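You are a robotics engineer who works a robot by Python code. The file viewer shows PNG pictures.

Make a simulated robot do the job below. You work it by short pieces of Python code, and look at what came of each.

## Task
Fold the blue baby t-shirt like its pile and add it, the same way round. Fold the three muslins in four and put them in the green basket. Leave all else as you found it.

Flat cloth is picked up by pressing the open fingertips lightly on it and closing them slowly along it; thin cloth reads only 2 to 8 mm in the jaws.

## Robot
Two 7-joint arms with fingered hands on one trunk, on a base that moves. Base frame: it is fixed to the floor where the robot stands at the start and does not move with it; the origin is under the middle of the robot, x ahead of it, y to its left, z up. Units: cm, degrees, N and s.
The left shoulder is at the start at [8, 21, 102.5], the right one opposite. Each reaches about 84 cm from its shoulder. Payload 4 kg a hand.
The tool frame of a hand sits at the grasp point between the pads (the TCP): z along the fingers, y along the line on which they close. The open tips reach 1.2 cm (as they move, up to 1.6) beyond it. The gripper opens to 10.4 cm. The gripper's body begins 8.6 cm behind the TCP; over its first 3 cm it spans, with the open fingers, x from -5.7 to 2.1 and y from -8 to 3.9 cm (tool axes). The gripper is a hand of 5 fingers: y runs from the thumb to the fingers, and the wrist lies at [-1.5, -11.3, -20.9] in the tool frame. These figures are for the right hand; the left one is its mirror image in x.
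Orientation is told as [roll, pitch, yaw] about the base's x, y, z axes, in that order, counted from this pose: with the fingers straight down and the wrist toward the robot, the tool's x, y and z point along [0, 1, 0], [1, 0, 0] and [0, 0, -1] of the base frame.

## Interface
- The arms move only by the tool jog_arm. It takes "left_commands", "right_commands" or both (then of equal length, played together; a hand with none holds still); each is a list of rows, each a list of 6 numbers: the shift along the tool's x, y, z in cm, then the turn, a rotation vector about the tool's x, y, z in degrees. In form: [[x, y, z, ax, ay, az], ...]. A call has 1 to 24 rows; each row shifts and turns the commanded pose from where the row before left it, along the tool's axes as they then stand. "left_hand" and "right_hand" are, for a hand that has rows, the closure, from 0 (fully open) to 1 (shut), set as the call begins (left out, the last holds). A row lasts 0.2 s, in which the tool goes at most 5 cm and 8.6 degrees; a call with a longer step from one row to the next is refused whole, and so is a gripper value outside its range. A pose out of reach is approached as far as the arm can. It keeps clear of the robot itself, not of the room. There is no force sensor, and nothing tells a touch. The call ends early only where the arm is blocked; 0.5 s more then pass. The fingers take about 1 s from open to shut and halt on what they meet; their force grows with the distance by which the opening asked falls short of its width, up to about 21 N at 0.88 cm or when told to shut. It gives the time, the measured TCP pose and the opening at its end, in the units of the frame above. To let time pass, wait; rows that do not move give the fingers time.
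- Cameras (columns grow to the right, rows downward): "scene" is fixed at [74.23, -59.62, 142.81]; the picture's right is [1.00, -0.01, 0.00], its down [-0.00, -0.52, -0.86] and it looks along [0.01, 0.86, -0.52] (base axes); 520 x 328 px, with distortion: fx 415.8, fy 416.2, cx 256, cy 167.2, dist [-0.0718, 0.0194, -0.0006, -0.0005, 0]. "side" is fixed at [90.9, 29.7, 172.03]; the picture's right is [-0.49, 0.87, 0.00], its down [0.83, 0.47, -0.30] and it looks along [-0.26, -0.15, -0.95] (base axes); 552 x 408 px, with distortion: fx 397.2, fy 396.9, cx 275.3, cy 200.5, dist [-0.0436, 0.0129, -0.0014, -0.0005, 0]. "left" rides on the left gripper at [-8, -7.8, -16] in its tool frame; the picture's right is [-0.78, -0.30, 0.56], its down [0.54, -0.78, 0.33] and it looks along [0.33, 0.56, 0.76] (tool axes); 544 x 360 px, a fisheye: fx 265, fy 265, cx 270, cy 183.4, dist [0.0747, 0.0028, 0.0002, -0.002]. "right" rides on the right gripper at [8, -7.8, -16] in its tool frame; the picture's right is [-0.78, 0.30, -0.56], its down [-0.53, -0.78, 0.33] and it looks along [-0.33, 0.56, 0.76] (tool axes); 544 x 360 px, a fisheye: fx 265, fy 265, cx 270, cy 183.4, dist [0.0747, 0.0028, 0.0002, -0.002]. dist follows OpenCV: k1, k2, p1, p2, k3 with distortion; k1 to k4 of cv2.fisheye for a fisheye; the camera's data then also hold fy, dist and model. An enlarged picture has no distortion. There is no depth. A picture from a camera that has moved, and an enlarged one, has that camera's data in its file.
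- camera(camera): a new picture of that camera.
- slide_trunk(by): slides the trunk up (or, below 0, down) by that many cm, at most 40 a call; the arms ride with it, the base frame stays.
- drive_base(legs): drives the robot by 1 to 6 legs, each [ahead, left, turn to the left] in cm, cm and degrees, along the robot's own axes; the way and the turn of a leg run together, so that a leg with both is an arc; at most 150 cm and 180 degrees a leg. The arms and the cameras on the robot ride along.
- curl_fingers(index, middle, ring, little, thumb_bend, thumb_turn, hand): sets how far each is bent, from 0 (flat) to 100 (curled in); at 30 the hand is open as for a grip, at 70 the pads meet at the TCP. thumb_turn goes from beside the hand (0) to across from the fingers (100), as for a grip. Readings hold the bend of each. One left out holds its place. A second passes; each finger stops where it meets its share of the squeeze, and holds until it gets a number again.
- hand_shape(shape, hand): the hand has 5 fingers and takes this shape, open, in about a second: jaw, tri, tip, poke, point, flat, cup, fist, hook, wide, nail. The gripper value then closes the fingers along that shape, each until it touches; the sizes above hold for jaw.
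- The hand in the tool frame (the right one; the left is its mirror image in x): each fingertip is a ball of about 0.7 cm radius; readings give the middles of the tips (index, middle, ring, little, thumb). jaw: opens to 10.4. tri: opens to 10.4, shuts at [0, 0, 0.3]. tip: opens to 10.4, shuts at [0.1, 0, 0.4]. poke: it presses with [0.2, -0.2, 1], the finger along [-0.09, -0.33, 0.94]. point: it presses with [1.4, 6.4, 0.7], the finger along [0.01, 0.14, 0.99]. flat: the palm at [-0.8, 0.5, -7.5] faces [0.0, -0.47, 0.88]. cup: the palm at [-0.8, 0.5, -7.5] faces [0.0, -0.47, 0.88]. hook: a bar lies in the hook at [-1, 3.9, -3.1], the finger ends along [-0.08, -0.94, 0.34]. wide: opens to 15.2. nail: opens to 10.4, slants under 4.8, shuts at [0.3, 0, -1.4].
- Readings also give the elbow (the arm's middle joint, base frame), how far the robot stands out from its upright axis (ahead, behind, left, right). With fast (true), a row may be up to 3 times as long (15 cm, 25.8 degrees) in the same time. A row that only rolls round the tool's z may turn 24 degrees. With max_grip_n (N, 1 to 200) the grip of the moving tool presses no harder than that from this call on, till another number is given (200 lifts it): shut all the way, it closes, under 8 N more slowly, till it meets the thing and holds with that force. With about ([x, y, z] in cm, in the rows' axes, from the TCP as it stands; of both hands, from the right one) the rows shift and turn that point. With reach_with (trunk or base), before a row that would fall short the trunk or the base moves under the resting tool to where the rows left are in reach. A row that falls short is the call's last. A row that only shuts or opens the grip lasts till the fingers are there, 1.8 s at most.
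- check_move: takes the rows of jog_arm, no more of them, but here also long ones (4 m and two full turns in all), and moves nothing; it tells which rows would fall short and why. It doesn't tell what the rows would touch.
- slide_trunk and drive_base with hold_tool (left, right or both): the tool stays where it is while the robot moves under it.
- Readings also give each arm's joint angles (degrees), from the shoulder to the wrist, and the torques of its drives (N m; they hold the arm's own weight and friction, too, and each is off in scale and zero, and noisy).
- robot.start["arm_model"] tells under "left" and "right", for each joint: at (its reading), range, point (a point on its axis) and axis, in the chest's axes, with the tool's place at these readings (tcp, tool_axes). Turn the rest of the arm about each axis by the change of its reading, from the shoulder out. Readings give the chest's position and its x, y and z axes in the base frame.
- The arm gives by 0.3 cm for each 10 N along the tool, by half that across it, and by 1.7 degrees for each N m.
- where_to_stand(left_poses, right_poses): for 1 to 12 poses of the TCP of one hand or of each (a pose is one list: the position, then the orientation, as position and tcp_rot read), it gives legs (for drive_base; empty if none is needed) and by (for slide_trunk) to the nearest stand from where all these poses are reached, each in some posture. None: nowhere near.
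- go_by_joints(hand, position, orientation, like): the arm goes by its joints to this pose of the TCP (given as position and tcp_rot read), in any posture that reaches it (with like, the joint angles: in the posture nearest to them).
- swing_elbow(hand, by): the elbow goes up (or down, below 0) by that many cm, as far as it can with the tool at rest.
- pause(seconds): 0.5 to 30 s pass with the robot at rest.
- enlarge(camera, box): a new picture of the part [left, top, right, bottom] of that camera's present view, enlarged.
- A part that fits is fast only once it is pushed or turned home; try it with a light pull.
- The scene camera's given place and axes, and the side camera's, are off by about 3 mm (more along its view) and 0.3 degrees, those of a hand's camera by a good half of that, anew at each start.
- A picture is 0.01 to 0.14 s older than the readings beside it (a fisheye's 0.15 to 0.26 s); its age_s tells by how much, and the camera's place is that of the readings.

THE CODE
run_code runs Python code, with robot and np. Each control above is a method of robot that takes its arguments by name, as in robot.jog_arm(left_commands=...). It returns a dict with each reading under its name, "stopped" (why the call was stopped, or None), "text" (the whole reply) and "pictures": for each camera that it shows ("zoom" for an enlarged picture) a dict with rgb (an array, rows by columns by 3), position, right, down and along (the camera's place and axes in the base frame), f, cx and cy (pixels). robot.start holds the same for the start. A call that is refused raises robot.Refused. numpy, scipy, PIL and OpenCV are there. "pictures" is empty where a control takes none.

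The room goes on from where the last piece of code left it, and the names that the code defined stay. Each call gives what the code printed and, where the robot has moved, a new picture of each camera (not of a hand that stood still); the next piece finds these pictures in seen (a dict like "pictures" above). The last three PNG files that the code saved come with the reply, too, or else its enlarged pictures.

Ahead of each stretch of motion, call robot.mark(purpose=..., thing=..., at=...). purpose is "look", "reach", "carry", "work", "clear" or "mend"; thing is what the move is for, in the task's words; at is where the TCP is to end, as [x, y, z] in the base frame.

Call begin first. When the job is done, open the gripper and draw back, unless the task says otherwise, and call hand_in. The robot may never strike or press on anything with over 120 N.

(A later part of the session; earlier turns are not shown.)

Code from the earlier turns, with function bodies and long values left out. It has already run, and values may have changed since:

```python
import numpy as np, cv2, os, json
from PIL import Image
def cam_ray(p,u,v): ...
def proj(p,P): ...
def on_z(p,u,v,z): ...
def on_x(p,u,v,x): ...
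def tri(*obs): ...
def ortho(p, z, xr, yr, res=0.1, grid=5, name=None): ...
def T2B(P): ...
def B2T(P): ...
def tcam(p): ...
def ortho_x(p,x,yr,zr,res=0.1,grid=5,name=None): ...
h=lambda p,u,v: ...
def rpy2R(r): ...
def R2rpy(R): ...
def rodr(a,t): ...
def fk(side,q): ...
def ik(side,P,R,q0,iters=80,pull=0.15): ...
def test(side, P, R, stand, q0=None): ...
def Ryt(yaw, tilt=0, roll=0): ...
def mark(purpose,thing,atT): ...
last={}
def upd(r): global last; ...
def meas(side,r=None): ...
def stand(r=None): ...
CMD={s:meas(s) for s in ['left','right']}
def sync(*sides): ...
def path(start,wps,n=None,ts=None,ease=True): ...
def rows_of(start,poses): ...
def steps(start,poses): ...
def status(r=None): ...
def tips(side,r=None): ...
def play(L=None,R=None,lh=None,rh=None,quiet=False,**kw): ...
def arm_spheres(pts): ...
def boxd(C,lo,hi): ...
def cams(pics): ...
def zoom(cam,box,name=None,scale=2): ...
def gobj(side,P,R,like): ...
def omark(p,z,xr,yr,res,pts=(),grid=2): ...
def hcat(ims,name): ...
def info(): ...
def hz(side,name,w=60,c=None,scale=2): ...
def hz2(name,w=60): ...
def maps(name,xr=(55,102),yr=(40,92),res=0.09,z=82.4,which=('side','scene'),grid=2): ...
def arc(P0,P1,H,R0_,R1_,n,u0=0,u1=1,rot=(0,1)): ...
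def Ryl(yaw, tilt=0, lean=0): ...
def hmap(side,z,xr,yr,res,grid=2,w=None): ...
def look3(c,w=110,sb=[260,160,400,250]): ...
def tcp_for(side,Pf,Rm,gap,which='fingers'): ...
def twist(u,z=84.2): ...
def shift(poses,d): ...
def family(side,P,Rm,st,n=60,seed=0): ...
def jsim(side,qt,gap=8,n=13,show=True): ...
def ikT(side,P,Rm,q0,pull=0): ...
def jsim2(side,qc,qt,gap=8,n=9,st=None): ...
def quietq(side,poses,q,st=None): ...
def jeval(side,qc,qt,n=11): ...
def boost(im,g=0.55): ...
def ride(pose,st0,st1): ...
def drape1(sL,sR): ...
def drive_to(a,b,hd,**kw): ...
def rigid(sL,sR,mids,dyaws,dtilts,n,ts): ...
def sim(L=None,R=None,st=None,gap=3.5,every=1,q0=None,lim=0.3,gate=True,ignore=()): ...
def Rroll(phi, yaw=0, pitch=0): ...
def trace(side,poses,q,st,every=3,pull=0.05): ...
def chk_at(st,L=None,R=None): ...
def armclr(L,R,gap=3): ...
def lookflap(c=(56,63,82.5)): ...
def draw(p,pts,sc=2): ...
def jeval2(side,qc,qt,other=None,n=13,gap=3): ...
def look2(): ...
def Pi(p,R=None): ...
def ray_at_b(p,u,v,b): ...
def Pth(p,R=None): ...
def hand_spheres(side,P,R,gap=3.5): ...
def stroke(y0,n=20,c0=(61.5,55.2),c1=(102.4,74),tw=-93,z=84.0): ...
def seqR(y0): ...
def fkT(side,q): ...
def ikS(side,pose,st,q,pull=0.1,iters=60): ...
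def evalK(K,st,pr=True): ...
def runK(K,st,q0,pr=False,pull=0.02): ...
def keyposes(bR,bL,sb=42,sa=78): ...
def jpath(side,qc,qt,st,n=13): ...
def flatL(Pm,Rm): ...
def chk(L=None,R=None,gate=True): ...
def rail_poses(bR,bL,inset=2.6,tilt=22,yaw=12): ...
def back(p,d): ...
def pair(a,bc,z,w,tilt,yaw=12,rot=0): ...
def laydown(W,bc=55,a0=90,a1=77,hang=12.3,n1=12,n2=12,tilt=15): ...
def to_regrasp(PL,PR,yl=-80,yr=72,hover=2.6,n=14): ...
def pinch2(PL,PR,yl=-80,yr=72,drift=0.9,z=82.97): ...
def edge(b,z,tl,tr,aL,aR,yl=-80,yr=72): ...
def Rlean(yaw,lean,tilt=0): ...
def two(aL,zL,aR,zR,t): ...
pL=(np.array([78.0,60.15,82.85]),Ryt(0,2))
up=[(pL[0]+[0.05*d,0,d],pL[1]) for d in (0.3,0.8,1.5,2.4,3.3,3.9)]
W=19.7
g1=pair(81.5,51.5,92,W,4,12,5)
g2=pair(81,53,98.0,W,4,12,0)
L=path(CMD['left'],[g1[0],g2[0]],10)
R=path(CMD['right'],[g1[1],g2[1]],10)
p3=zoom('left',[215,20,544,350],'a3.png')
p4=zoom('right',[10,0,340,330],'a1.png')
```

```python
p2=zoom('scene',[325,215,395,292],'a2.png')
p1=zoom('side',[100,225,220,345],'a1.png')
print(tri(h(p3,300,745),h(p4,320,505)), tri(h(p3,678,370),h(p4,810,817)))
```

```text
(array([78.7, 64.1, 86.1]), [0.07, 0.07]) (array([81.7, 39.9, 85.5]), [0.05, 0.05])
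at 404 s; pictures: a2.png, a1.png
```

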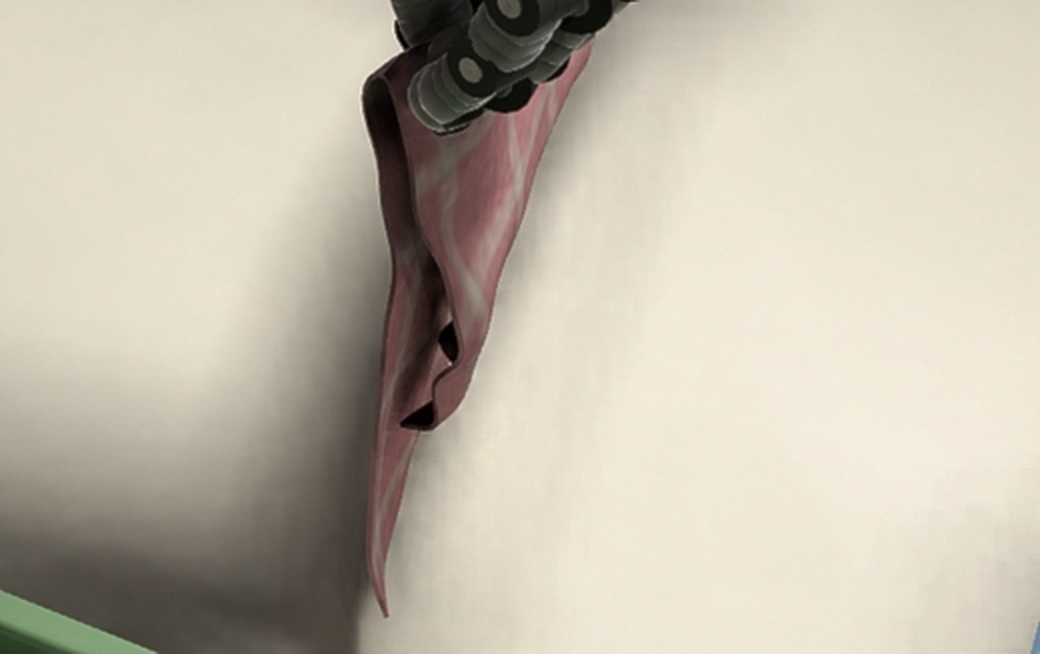

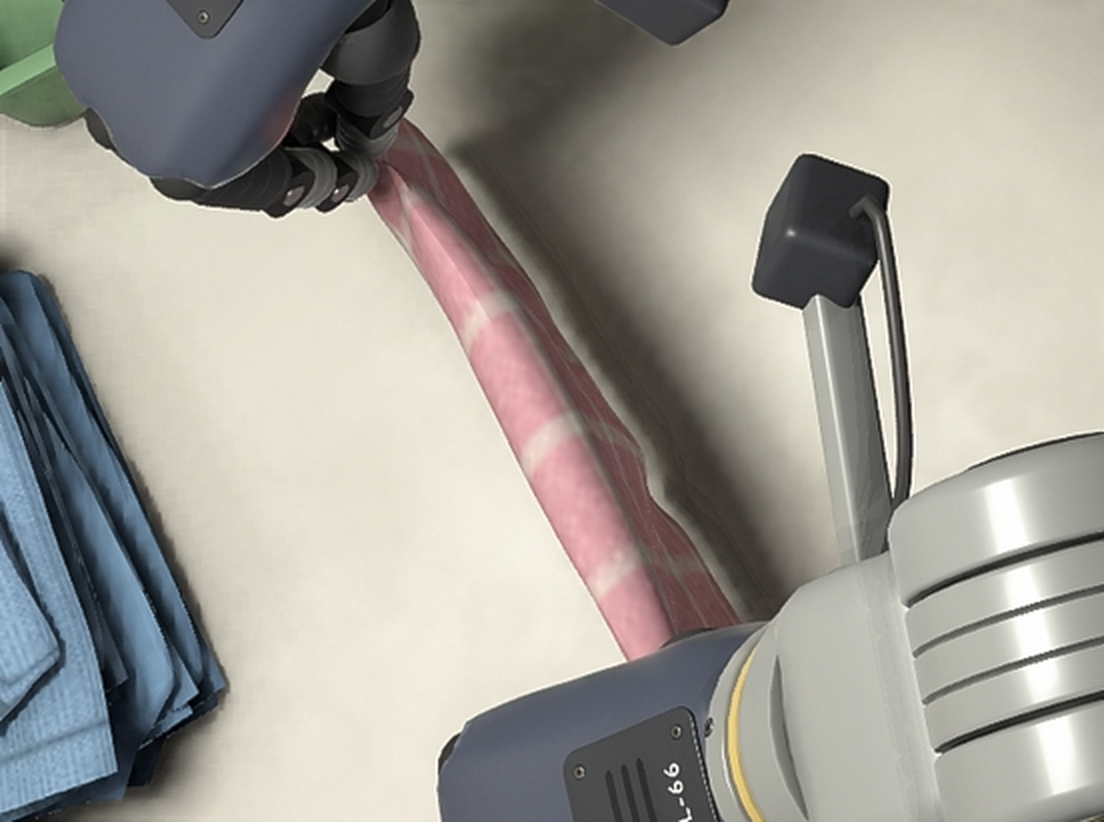

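```python
for b in (39.9,40.6):
    print(b,[ray_at_b(*h(p2,u,v),b).round(1) for u,v in [(386,615),(385,340),(392,270),(366,105),(385,75),(410,190),(440,280),(460,355),(435,378),(433,428),(402,425),(450,322)]])
p5=zoom('scene',[343,240,365,275],'a2.png',3)
```

```text
39.9 [array([82.2, 39.9, 83.5]), array([81.3, 39.9, 91.3]), array([81.2, 39.9, 93.2]), array([80.2, 39.9, 97.3]), array([80.5, 39.9, 98.2]), array([81.3, 39.9, 95.5]), array([82.2, 39.9, 93.4]), array([82.9, 39.9, 91.6]), array([82.4, 39.9, 90.8]), array([82.6, 39.9, 89.4]), array([81.9, 39.9, 89.1]), array([82.6, 39.9, 92.4])]
40.6 [array([82.1, 40.6, 82.7]), array([81.1, 40.6, 90.7]), array([81.1, 40.6, 92.6]), array([80. , 40.6, 96.7]), array([80.3, 40.6, 97.6]), array([81.2, 40.6, 94.9]), array([82.1, 40.6, 92.8]), array([82.7, 40.6, 91. ]), array([82.3, 40.6, 90.1]), array([82.4, 40.6, 88.7]), array([81.8, 40.6, 88.5]), array([82.4, 40.6, 91.8])]
at 404 s; pictures: a2.png
```

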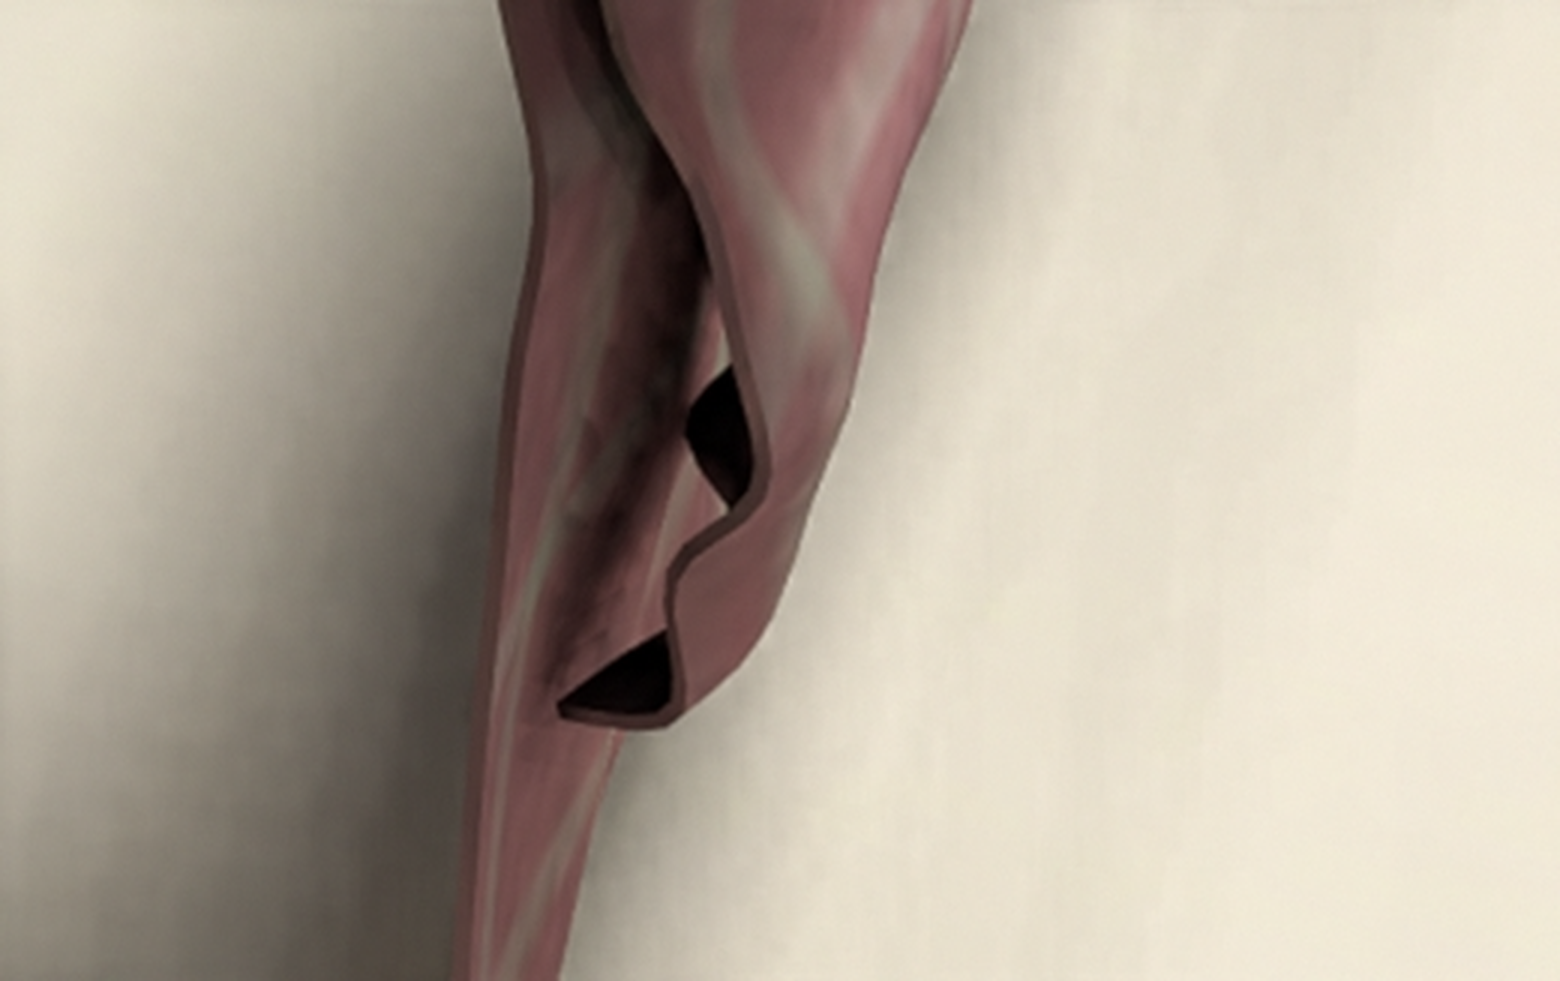

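```python
def layaway(W,bc=52,a0=75,a1=87.5,hang=12.3,n1=6,n2=12,tilt=0,pre=None,zend=83.9):
    z0=82+hang
    w=(pre or [])+[pair(a0,bc,z0+1.2,W,5,12)]
    w2=[pair(a0+1.8,bc,z0-0.7,W,4,12),pair(a0+4.2,bc,z0-2.8,W,3,12),pair(a0+8.2,bc,z0-6.8,W,tilt,12),pair(a1-0.8,bc,zend+0.4,W,tilt,12),pair(a1,bc,zend,W,tilt,12)]
    out=[]
    for j,s in enumerate(('left','right')):
        A=path(CMD[s],[x[j] for x in w],n1); out.append(A+path(A[-1],[x[j] for x in w2],n2))
    return out
L,R=layaway(19.7,bc=52,a0=74.5,a1=87.5)
sim(L,R,gap=0.5); chk(L,R)
```

```text
{'left table': (4.0, 17), 'left pile': (6.1, 17), 'right table': (4.0, 17), 'right pile': (2.6, 17), 'right basket': (3.9, 17), 'arms': (1.3, 17)} {'left': array([ 46.,  37., -61.,  73.,  33., -56.,  -1.]), 'right': array([  4.,  51., -73.,  59.,  21., -57.,  51.])}
every row is in reach
at 404 s; pictures: scene, side
```

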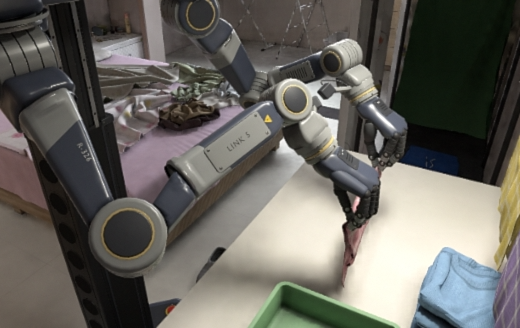

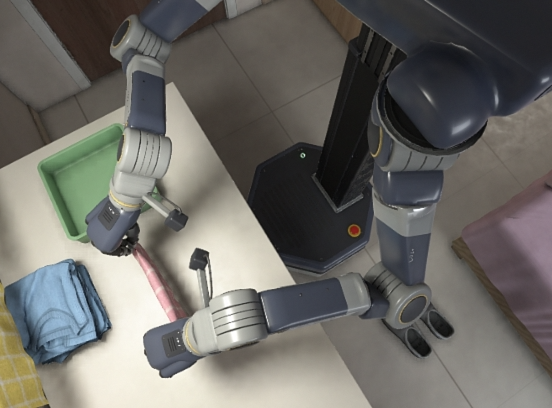

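```python
L,R=layaway(19.7,bc=52,a0=74,a1=86.8)
sim(L,R,gap=0.5); chk(L,R)
mark('mend','pink muslin',L[-1][0])
play(L,R)
p1=zoom('side',[60,210,260,380],'a1.png')
p2=zoom('scene',[300,190,430,310],'a2.png')
p3=zoom('left',[215,20,544,350],'a3.png')
```

```text
{'left table': (4.0, 17), 'left pile': (6.5, 17), 'right table': (4.0, 17), 'right pile': (3.3, 17), 'right basket': (3.9, 17), 'arms': (1.3, 17)} {'left': array([ 47.,  36., -61.,  75.,  32., -56.,  -2.]), 'right': array([  4.,  51., -74.,  61.,  20., -58.,  52.])}
every row is in reach
t 407.9 stopped None stand [ 29.1  38.    0.1 126.2]
 left: P [86.73 61.93 83.83] rpy [ -0.1  -0.2 -11.9] err [-0.07  0.08 -0.07] 0.2 gap 0.02 q [ 50.  38. -68.  76.  34. -55.   2.] elb [ 46.8  73.8 102.3]
 right: P [86.87 42.29 83.94] rpy [-0.2  0.1 12.2] err [0.07 0.14 0.04] 0.3 gap 0.01 q [  4.  50. -71.  62.  18. -59.  50.] elb [ 59.   13.3 106.3]
at 408 s; pictures: scene, right, left, side, a1.png, a2.png, a3.png
```

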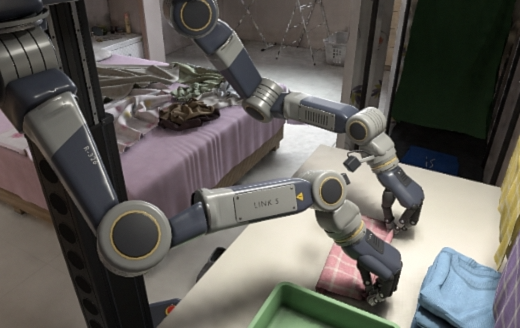

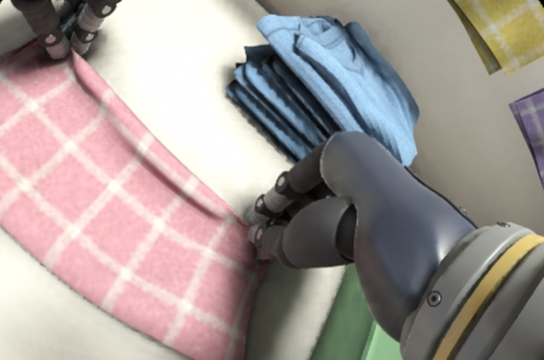

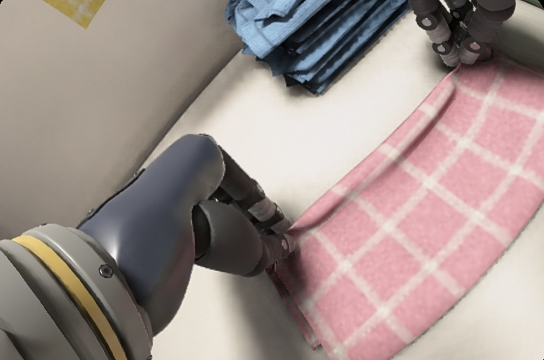

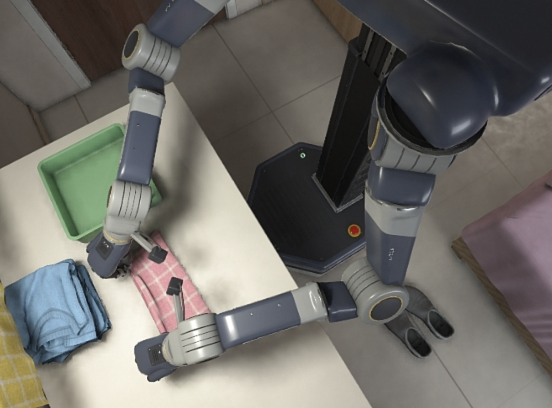

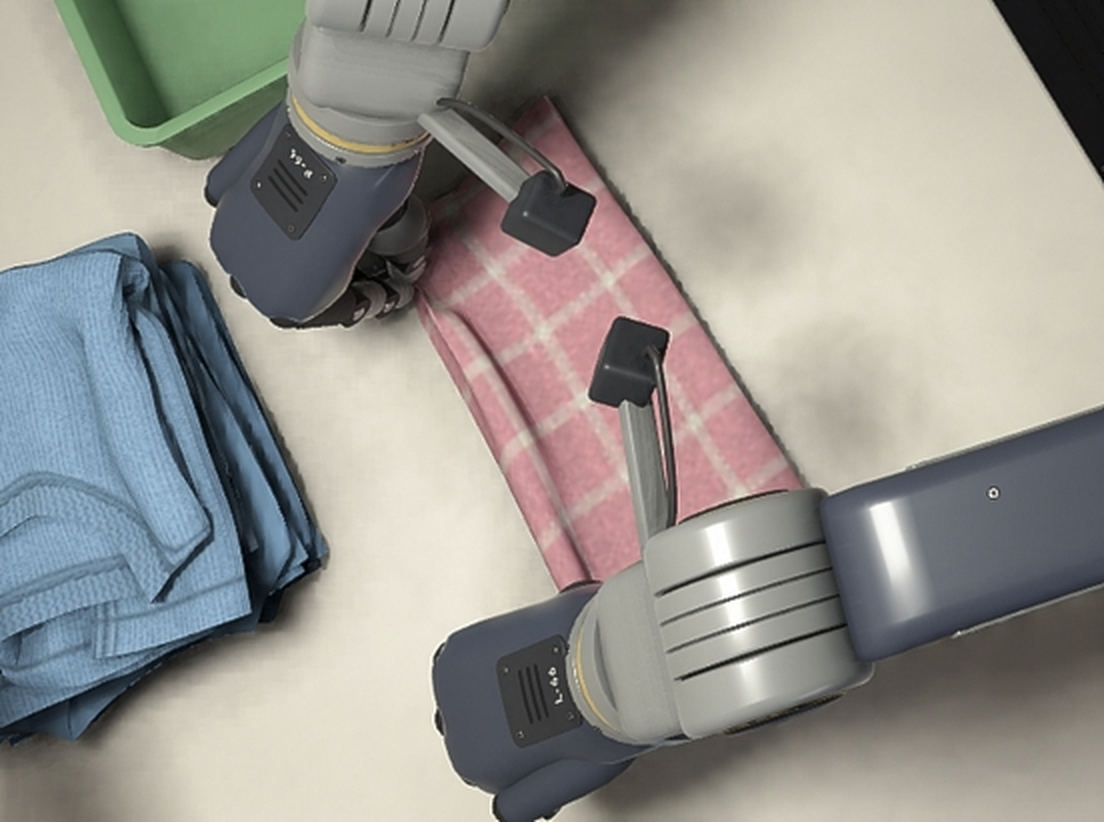

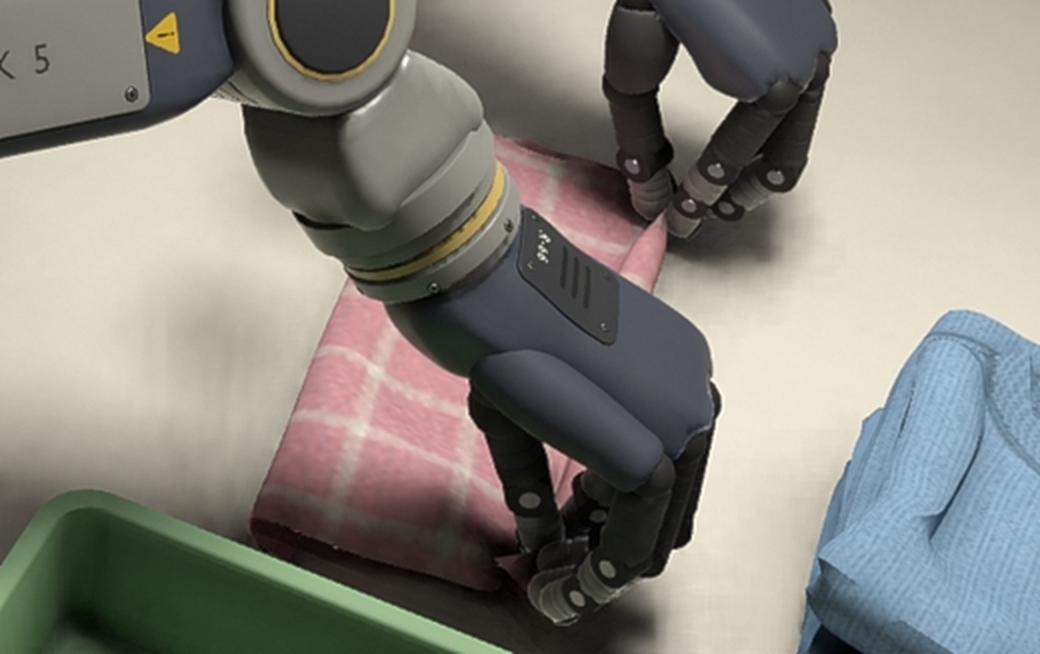

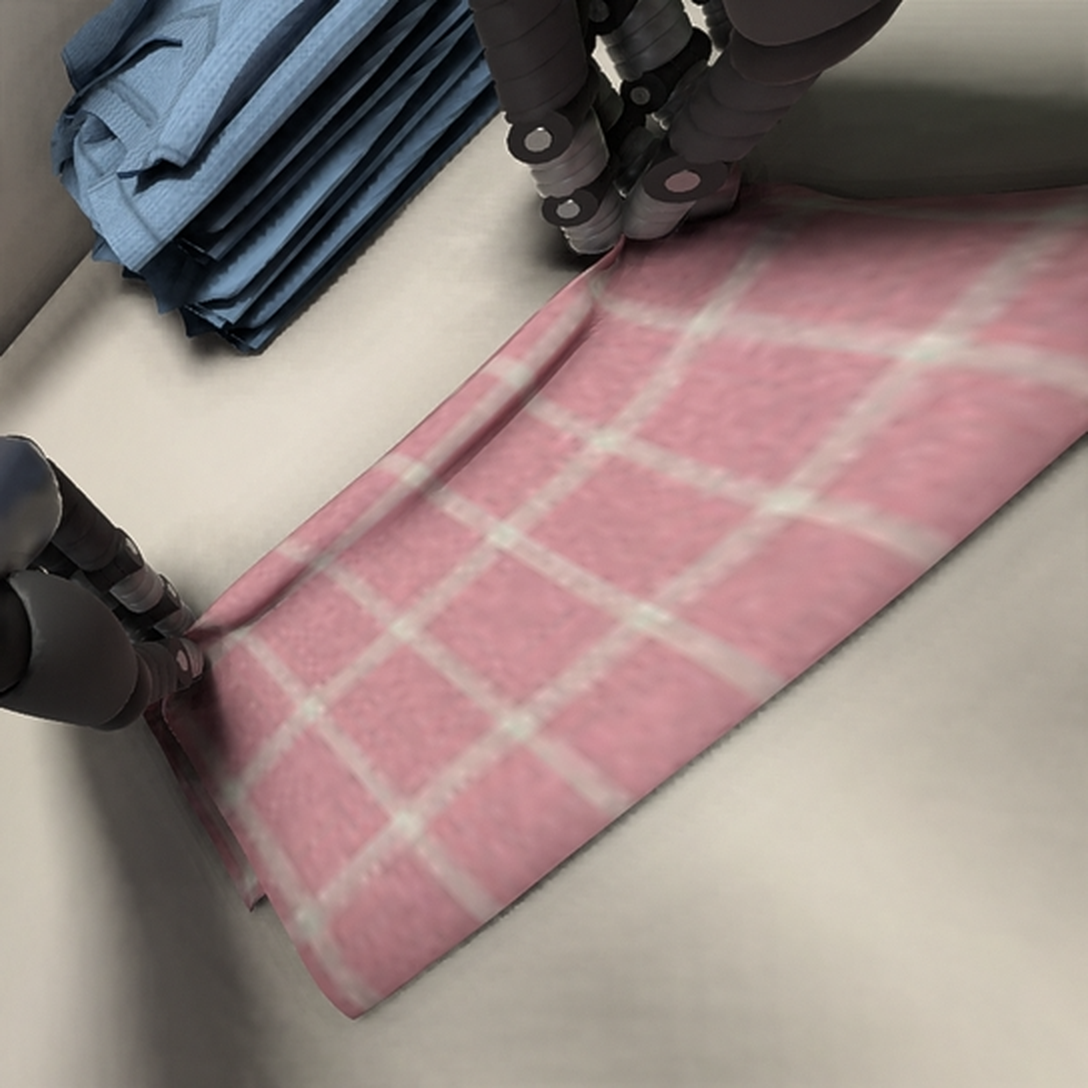

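```python
l0,r0=CMD['left'],CMD['right']
off=[(0,0,0.05),(0,0,0.2),(-0.1,0,0.6),(-0.3,0,1.2),(-0.7,0,1.8),(-1.0,0,2.0)]
L=[(l0[0]+np.array(o),l0[1]) for o in off]; R=[(r0[0]+np.array(o),r0[1]) for o in off]
sim(L,R,gap=3); chk(L,R)
mark('mend','pink muslin',L[-1][0])
play(L,R,lh=0.72,rh=0.72)
p1=zoom('side',[60,210,260,380],'a1.png')
p3=zoom('left',[215,20,544,350],'a3.png')
p4=zoom('right',[10,0,340,330],'a2.png')
```

```text
{'left table': (4.1, 0), 'left pile': (6.0, 0), 'right table': (4.1, 0), 'right pile': (2.7, 1), 'right basket': (4.0, 2), 'arms': (1.3, 5)} {'left': array([ 51.,  38., -67.,  80.,  33., -59.,   2.]), 'right': array([  5.,  49., -70.,  67.,  18., -63.,  50.])}
every row is in reach
t 410.1 stopped None stand [ 29.1  37.9   0.1 126.2]
 left: P [85.69 61.99 85.93] rpy [  0.   -0.3 -11.9] err [-0.11  0.14  0.03] 0.3 gap 3.06 q [ 52.  38. -67.  81.  33. -59.   3.] elb [ 46.   74.1 102.1]
 right: P [85.83 42.28 85.68] rpy [-0.3  0.1 12.1] err [ 0.03  0.13 -0.22] 0.3 gap 3.0 q [  6.  49. -71.  67.  18. -63.  50.] elb [ 59.   12.8 106.1]
at 410 s; pictures: scene, right, left, side, a1.png, a3.png, a2.png
```

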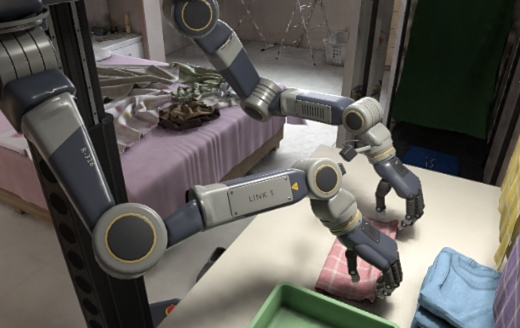

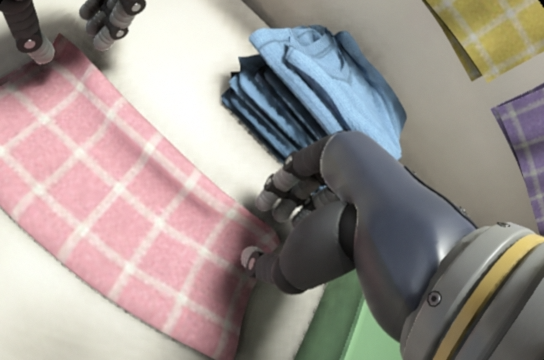

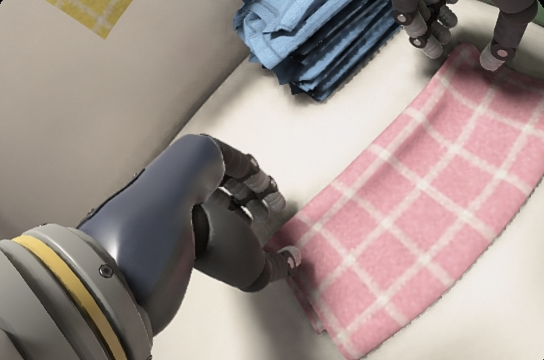

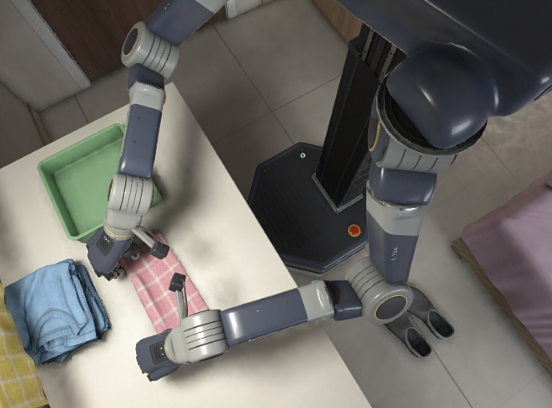

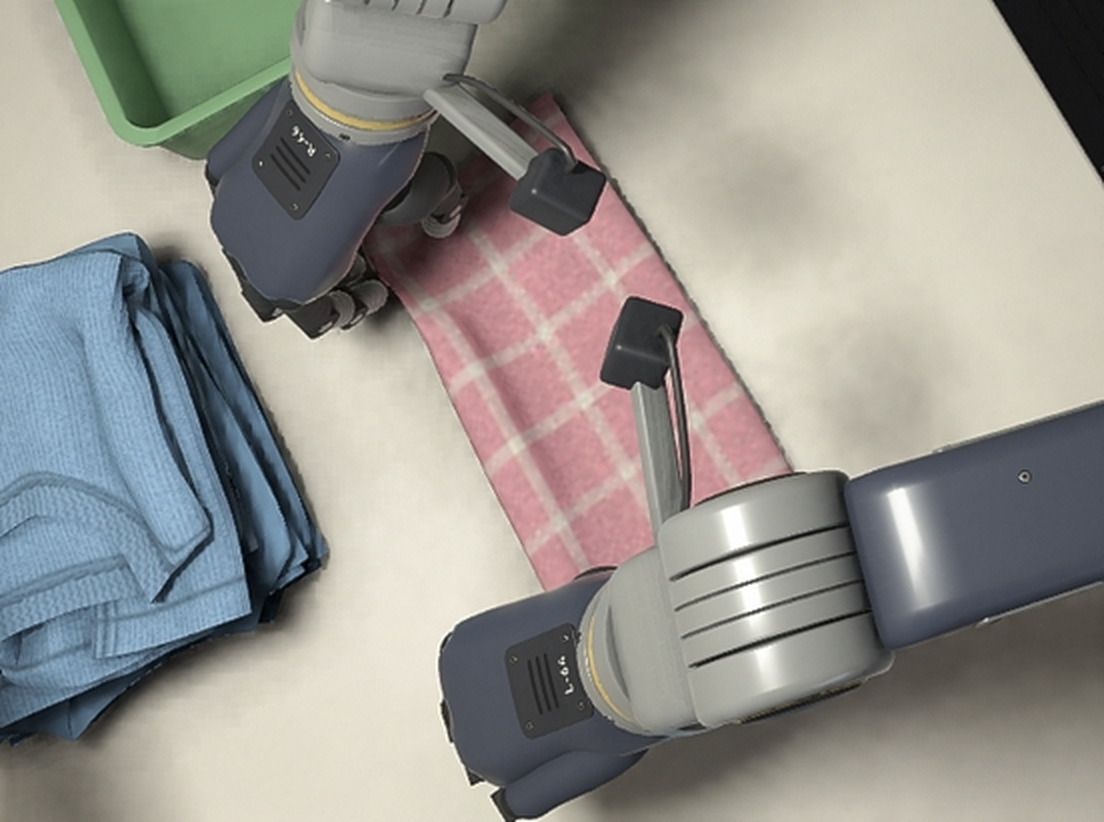

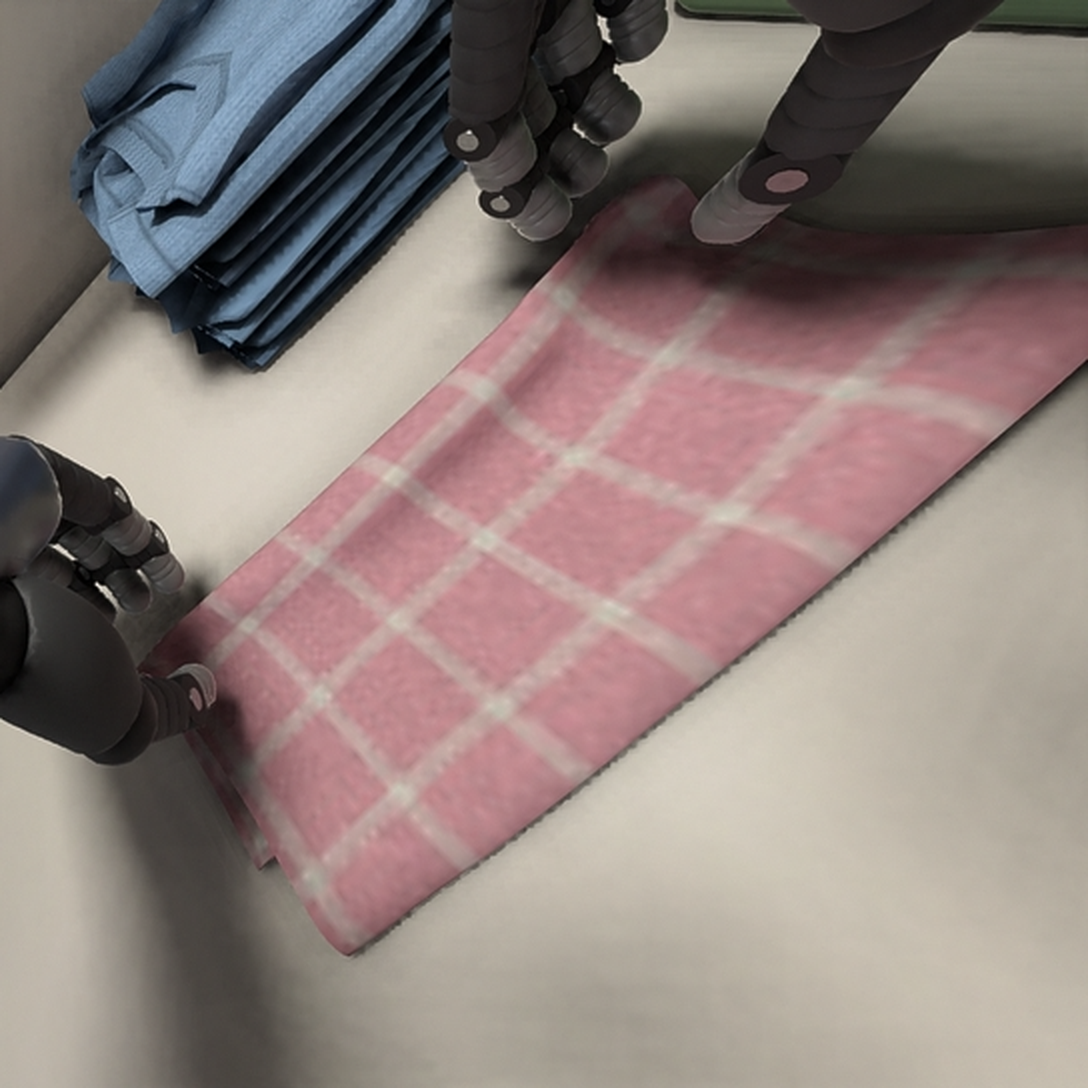

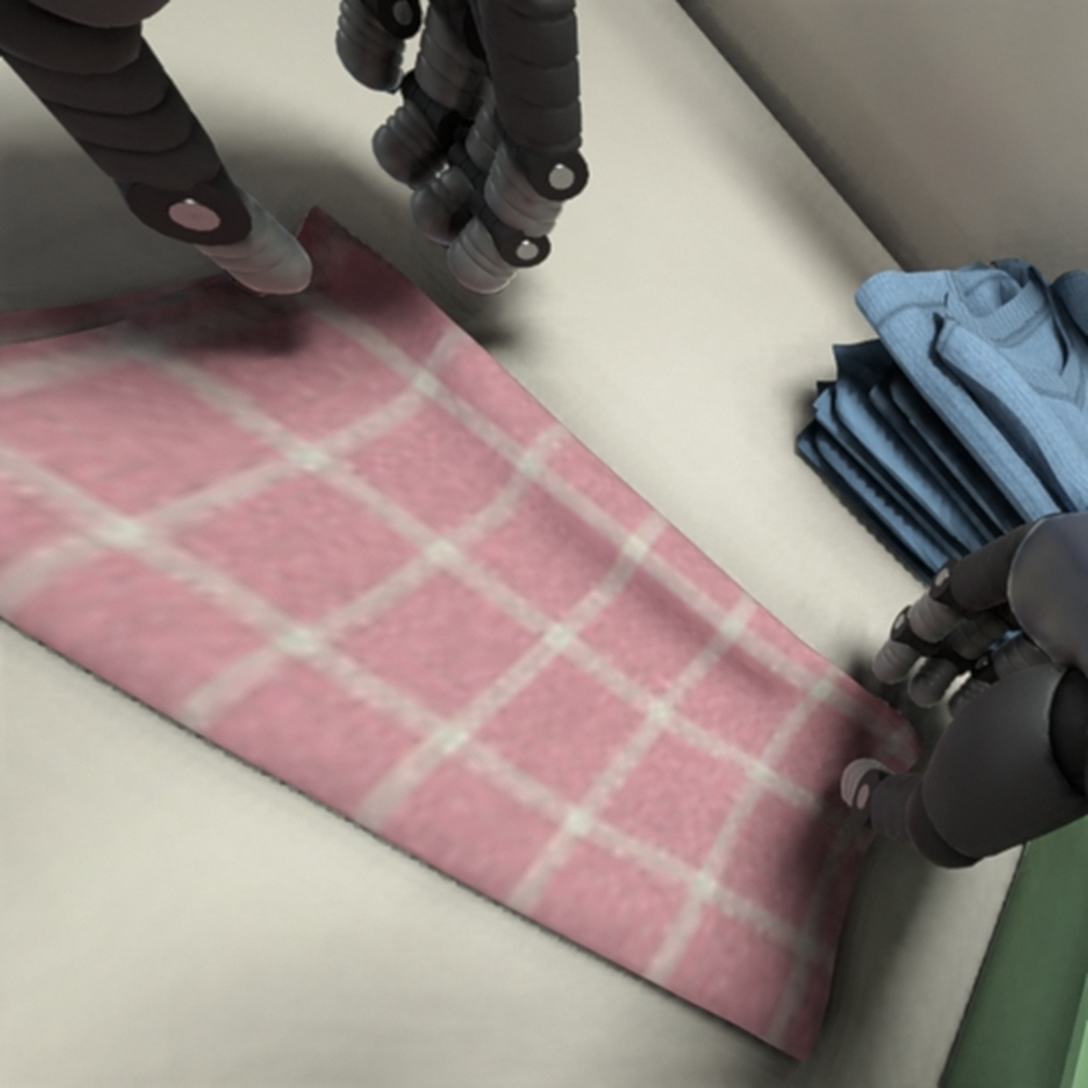

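```python
pts=[((248,628),(425,382)),((316,557),(528,463)),((396,473),(635,547)),((483,388),(733,628)),((564,298),(825,688))]
for a,b in pts: print('stripe',tri(h(p3,*a),h(p4,*b)))
pts=[((320,695),(312,458)),((397,620),(441,550)),((483,540),(560,635)),((572,457),(660,710)),((664,355),(760,773))]
for a,b in pts: print('2nd',tri(h(p3,*a),h(p4,*b)))
print('Lend',tri(h(p3,143,665),h(p4,316,208)),'Rend',tri(h(p3,675,178),h(p4,912,725)))
im=np.hstack([ortho(p3,82.9,(70,94),(34,70),0.05,2),ortho(p4,82.9,(70,94),(34,70),0.05,2)]); Image.fromarray(im).save('o.png')
p2=zoom('scene',[305,245,405,310],'a2.png')
```

```text
stripe (array([85.1, 59.9, 83.4]), [0.05, 0.05])
stripe (array([85.1, 56.2, 84. ]), [0.09, 0.09])
stripe (array([85.4, 52.3, 84.2]), [0.12, 0.12])
stripe (array([85.8, 48.3, 83.7]), [0.13, 0.13])
stripe (array([86.7, 44.3, 83.1]), [0.03, 0.03])
2nd (array([81.6, 59.4, 83.1]), [0.15, 0.15])
2nd (array([81.9, 55.8, 82.9]), [0.17, 0.17])
2nd (array([82.3, 52. , 82.5]), [0.15, 0.15])
2nd (array([82.6, 48.1, 82.1]), [0.18, 0.18])
2nd (array([83.2, 44. , 82. ]), [0.23, 0.23])
Lend (array([85.5, 63.3, 86. ]), [0.06, 0.06]) Rend (array([86.1, 41.6, 85.9]), [0.3, 0.3])
at 410 s; pictures: o.png, a2.png
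```

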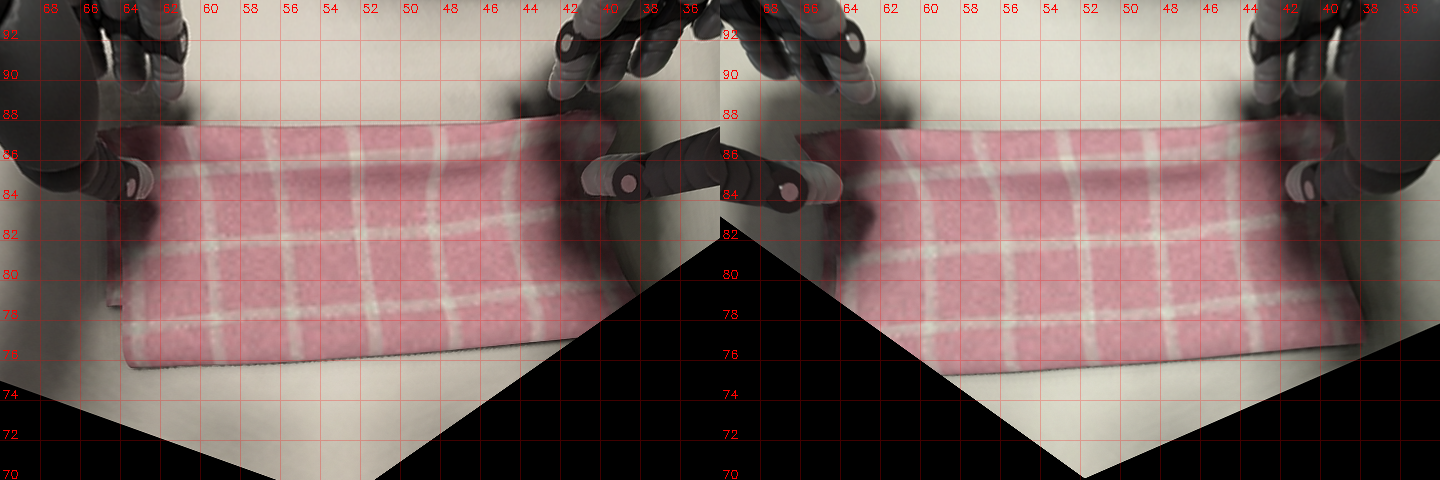

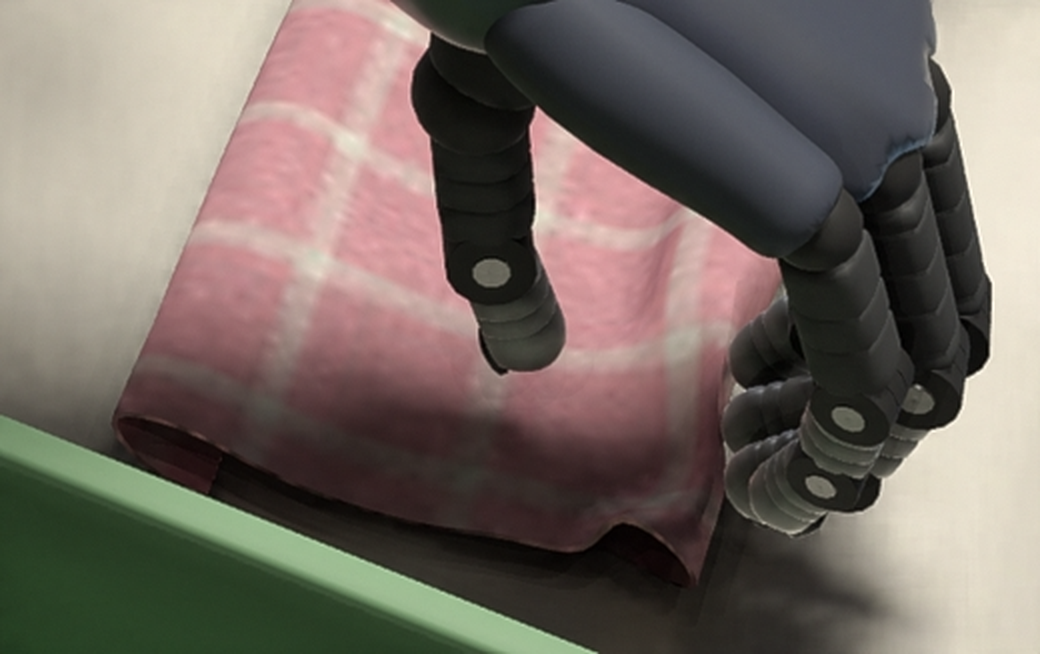

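```python
pL=(np.array([84.9,61.9,82.87]),Ryt(-6,0)); pR=(np.array([86.7,42.2,82.97]),Ryt(12,0))
L=path(CMD['left'],[(pL[0]+[0,0,1.2],pL[1]),pL],5); R=path(CMD['right'],[(pR[0]+[0,0,1.2],pR[1]),pR],5)
sim(L,R,gap=3); chk(L,R)
mark('mend','pink muslin',pL[0])
play(L,R,quiet=True)
print(tips('left').round(2),tips('right').round(2))
play([pL]*6,[pR]*6,lh=1.0,rh=1.0,max_grip_n=7,quiet=True)
ds=(0.3,0.8,1.5,2.4,3.4,4.4)
play([(pL[0]+[-0.25*d,0,d],pL[1]) for d in ds],[(pR[0]+[-0.45*d,0,d],pR[1]) for d in ds],max_grip_n=10)
p3=zoom('left',[215,20,544,350],'a3.png')
p2=zoom('scene',[300,190,430,310],'a2.png')
```

```text
{'left table': (3.0, 4), 'left pile': (7.0, 0), 'right table': (3.1, 4), 'right pile': (2.8, 4), 'right basket': (4.0, 4), 'arms': (0.5, 4)} {'left': array([ 52.,  33., -67.,  79.,  25., -56.,   8.]), 'right': array([  3.,  48., -70.,  60.,  17., -57.,  50.])}
every row is in reach
[[87.  61.2 82.9]
 [87.2 62.8 82.9]
 [87.3 64.5 83.3]
 [87.8 66.  84.5]
 [82.6 62.2 83. ]] [[88.8 43.4 82.9]
 [89.2 41.7 82.8]
 [89.5 40.  83.2]
 [90.  38.7 84.5]
 [84.6 41.8 83. ]]
t 415.2 stopped None stand [ 29.2  37.9   0.1 126. ]
 left: P [83.75 61.99 87.41] rpy [-0.2 -0.2 -6. ] err [-0.05  0.09  0.14] 0.3 gap 0.0 q [ 55.  34. -67.  88.  26. -64.  10.] elb [ 44.5  73.2 100.8]
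 right: P [84.77 42.17 87.19] rpy [-0.3  0.  12. ] err [ 0.05 -0.03 -0.18] 0.3 gap 0.02 q [  7.  50. -72.  72.  18. -66.  51.] elb [ 58.6  12.4 106. ]
at 415 s; pictures: scene, right, left, side, a3.png, a2.png
```

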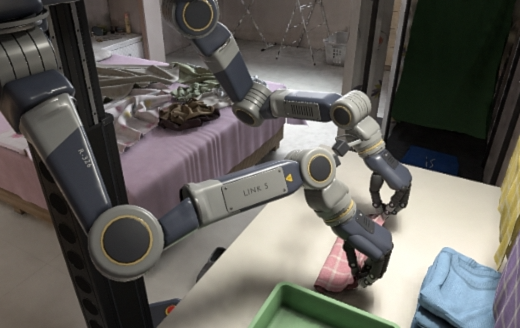

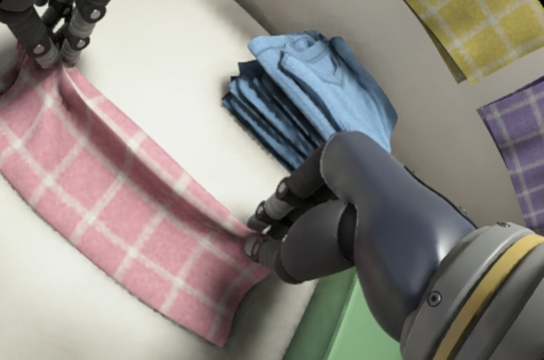

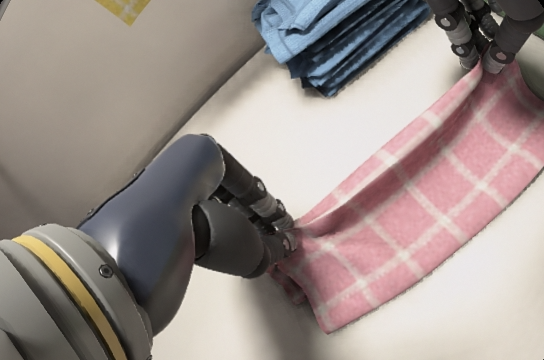

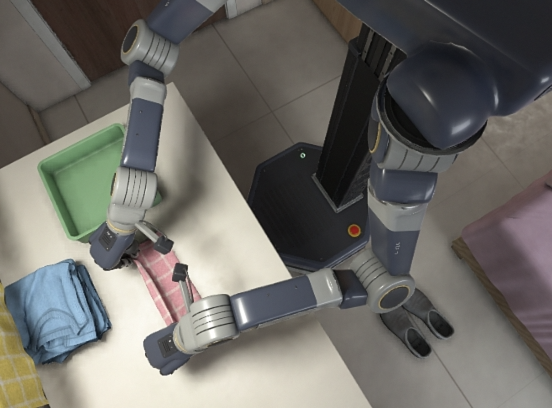

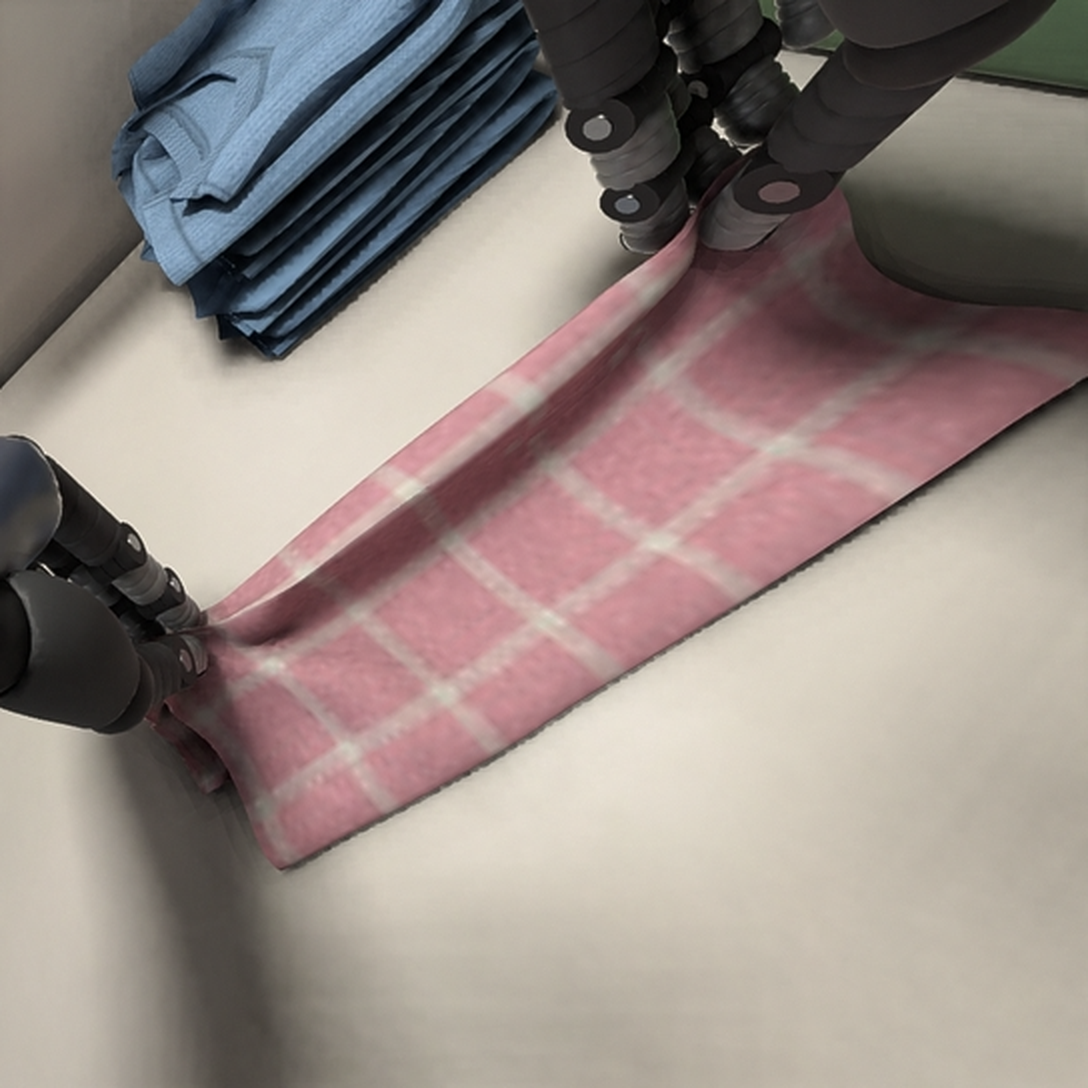

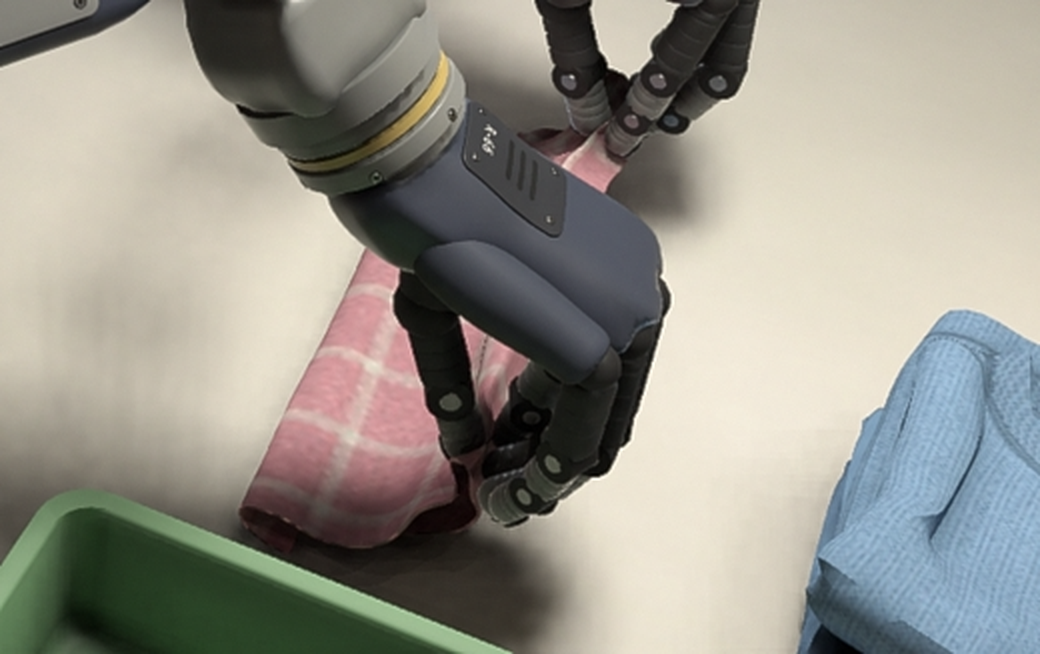

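```python
W=19.9
g1=pair(80,52,92.5,W,3,11,0); g2=pair(76,52,98.0,W,5,12,0)
L=path(CMD['left'],[g1[0],g2[0]],10); R=path(CMD['right'],[g1[1],g2[1]],10)
sim(L,R,gap=0.5); chk(L,R)
mark('mend','pink muslin',g2[0][0])
play(L,R)
robot.pause(seconds=0.6)
p2=zoom('scene',[300,205,385,295],'a2.png')
p3=zoom('left',[215,20,544,350],'a3.png')
p4=zoom('right',[10,0,340,330],'a1.png')
```

```text
{'right pile': (6.1, 0), 'right basket': (4.2, 0), 'arms': (0.5, 0)} {'left': array([ 70.,  31., -67., 115.,  33., -81.,   2.]), 'right': array([ 12.,  52., -75., 102.,  16., -89.,  60.])}
every row is in reach
t 418.4 stopped None stand [ 29.1  37.9   0.1 126. ]
 left: P [75.98 61.99 98.1 ] rpy [ -0.3  -5.1 -11.7] err [-0.02  0.04  0.1 ] 0.4 gap 0.0 q [ 71.  33. -69. 116.  34. -80.   4.] elb [ 40.1  74.3 100.5]
 right: P [76.05 42.05 97.89] rpy [-0.2 -4.9 12.1] err [ 0.05 -0.   -0.11] 0.2 gap 0.02 q [ 11.  49. -72. 102.  13. -90.  57.] elb [ 58.3  10.6 106. ]
at 419 s; pictures: scene, right, left, side, a2.png, a3.png, a1.png
```

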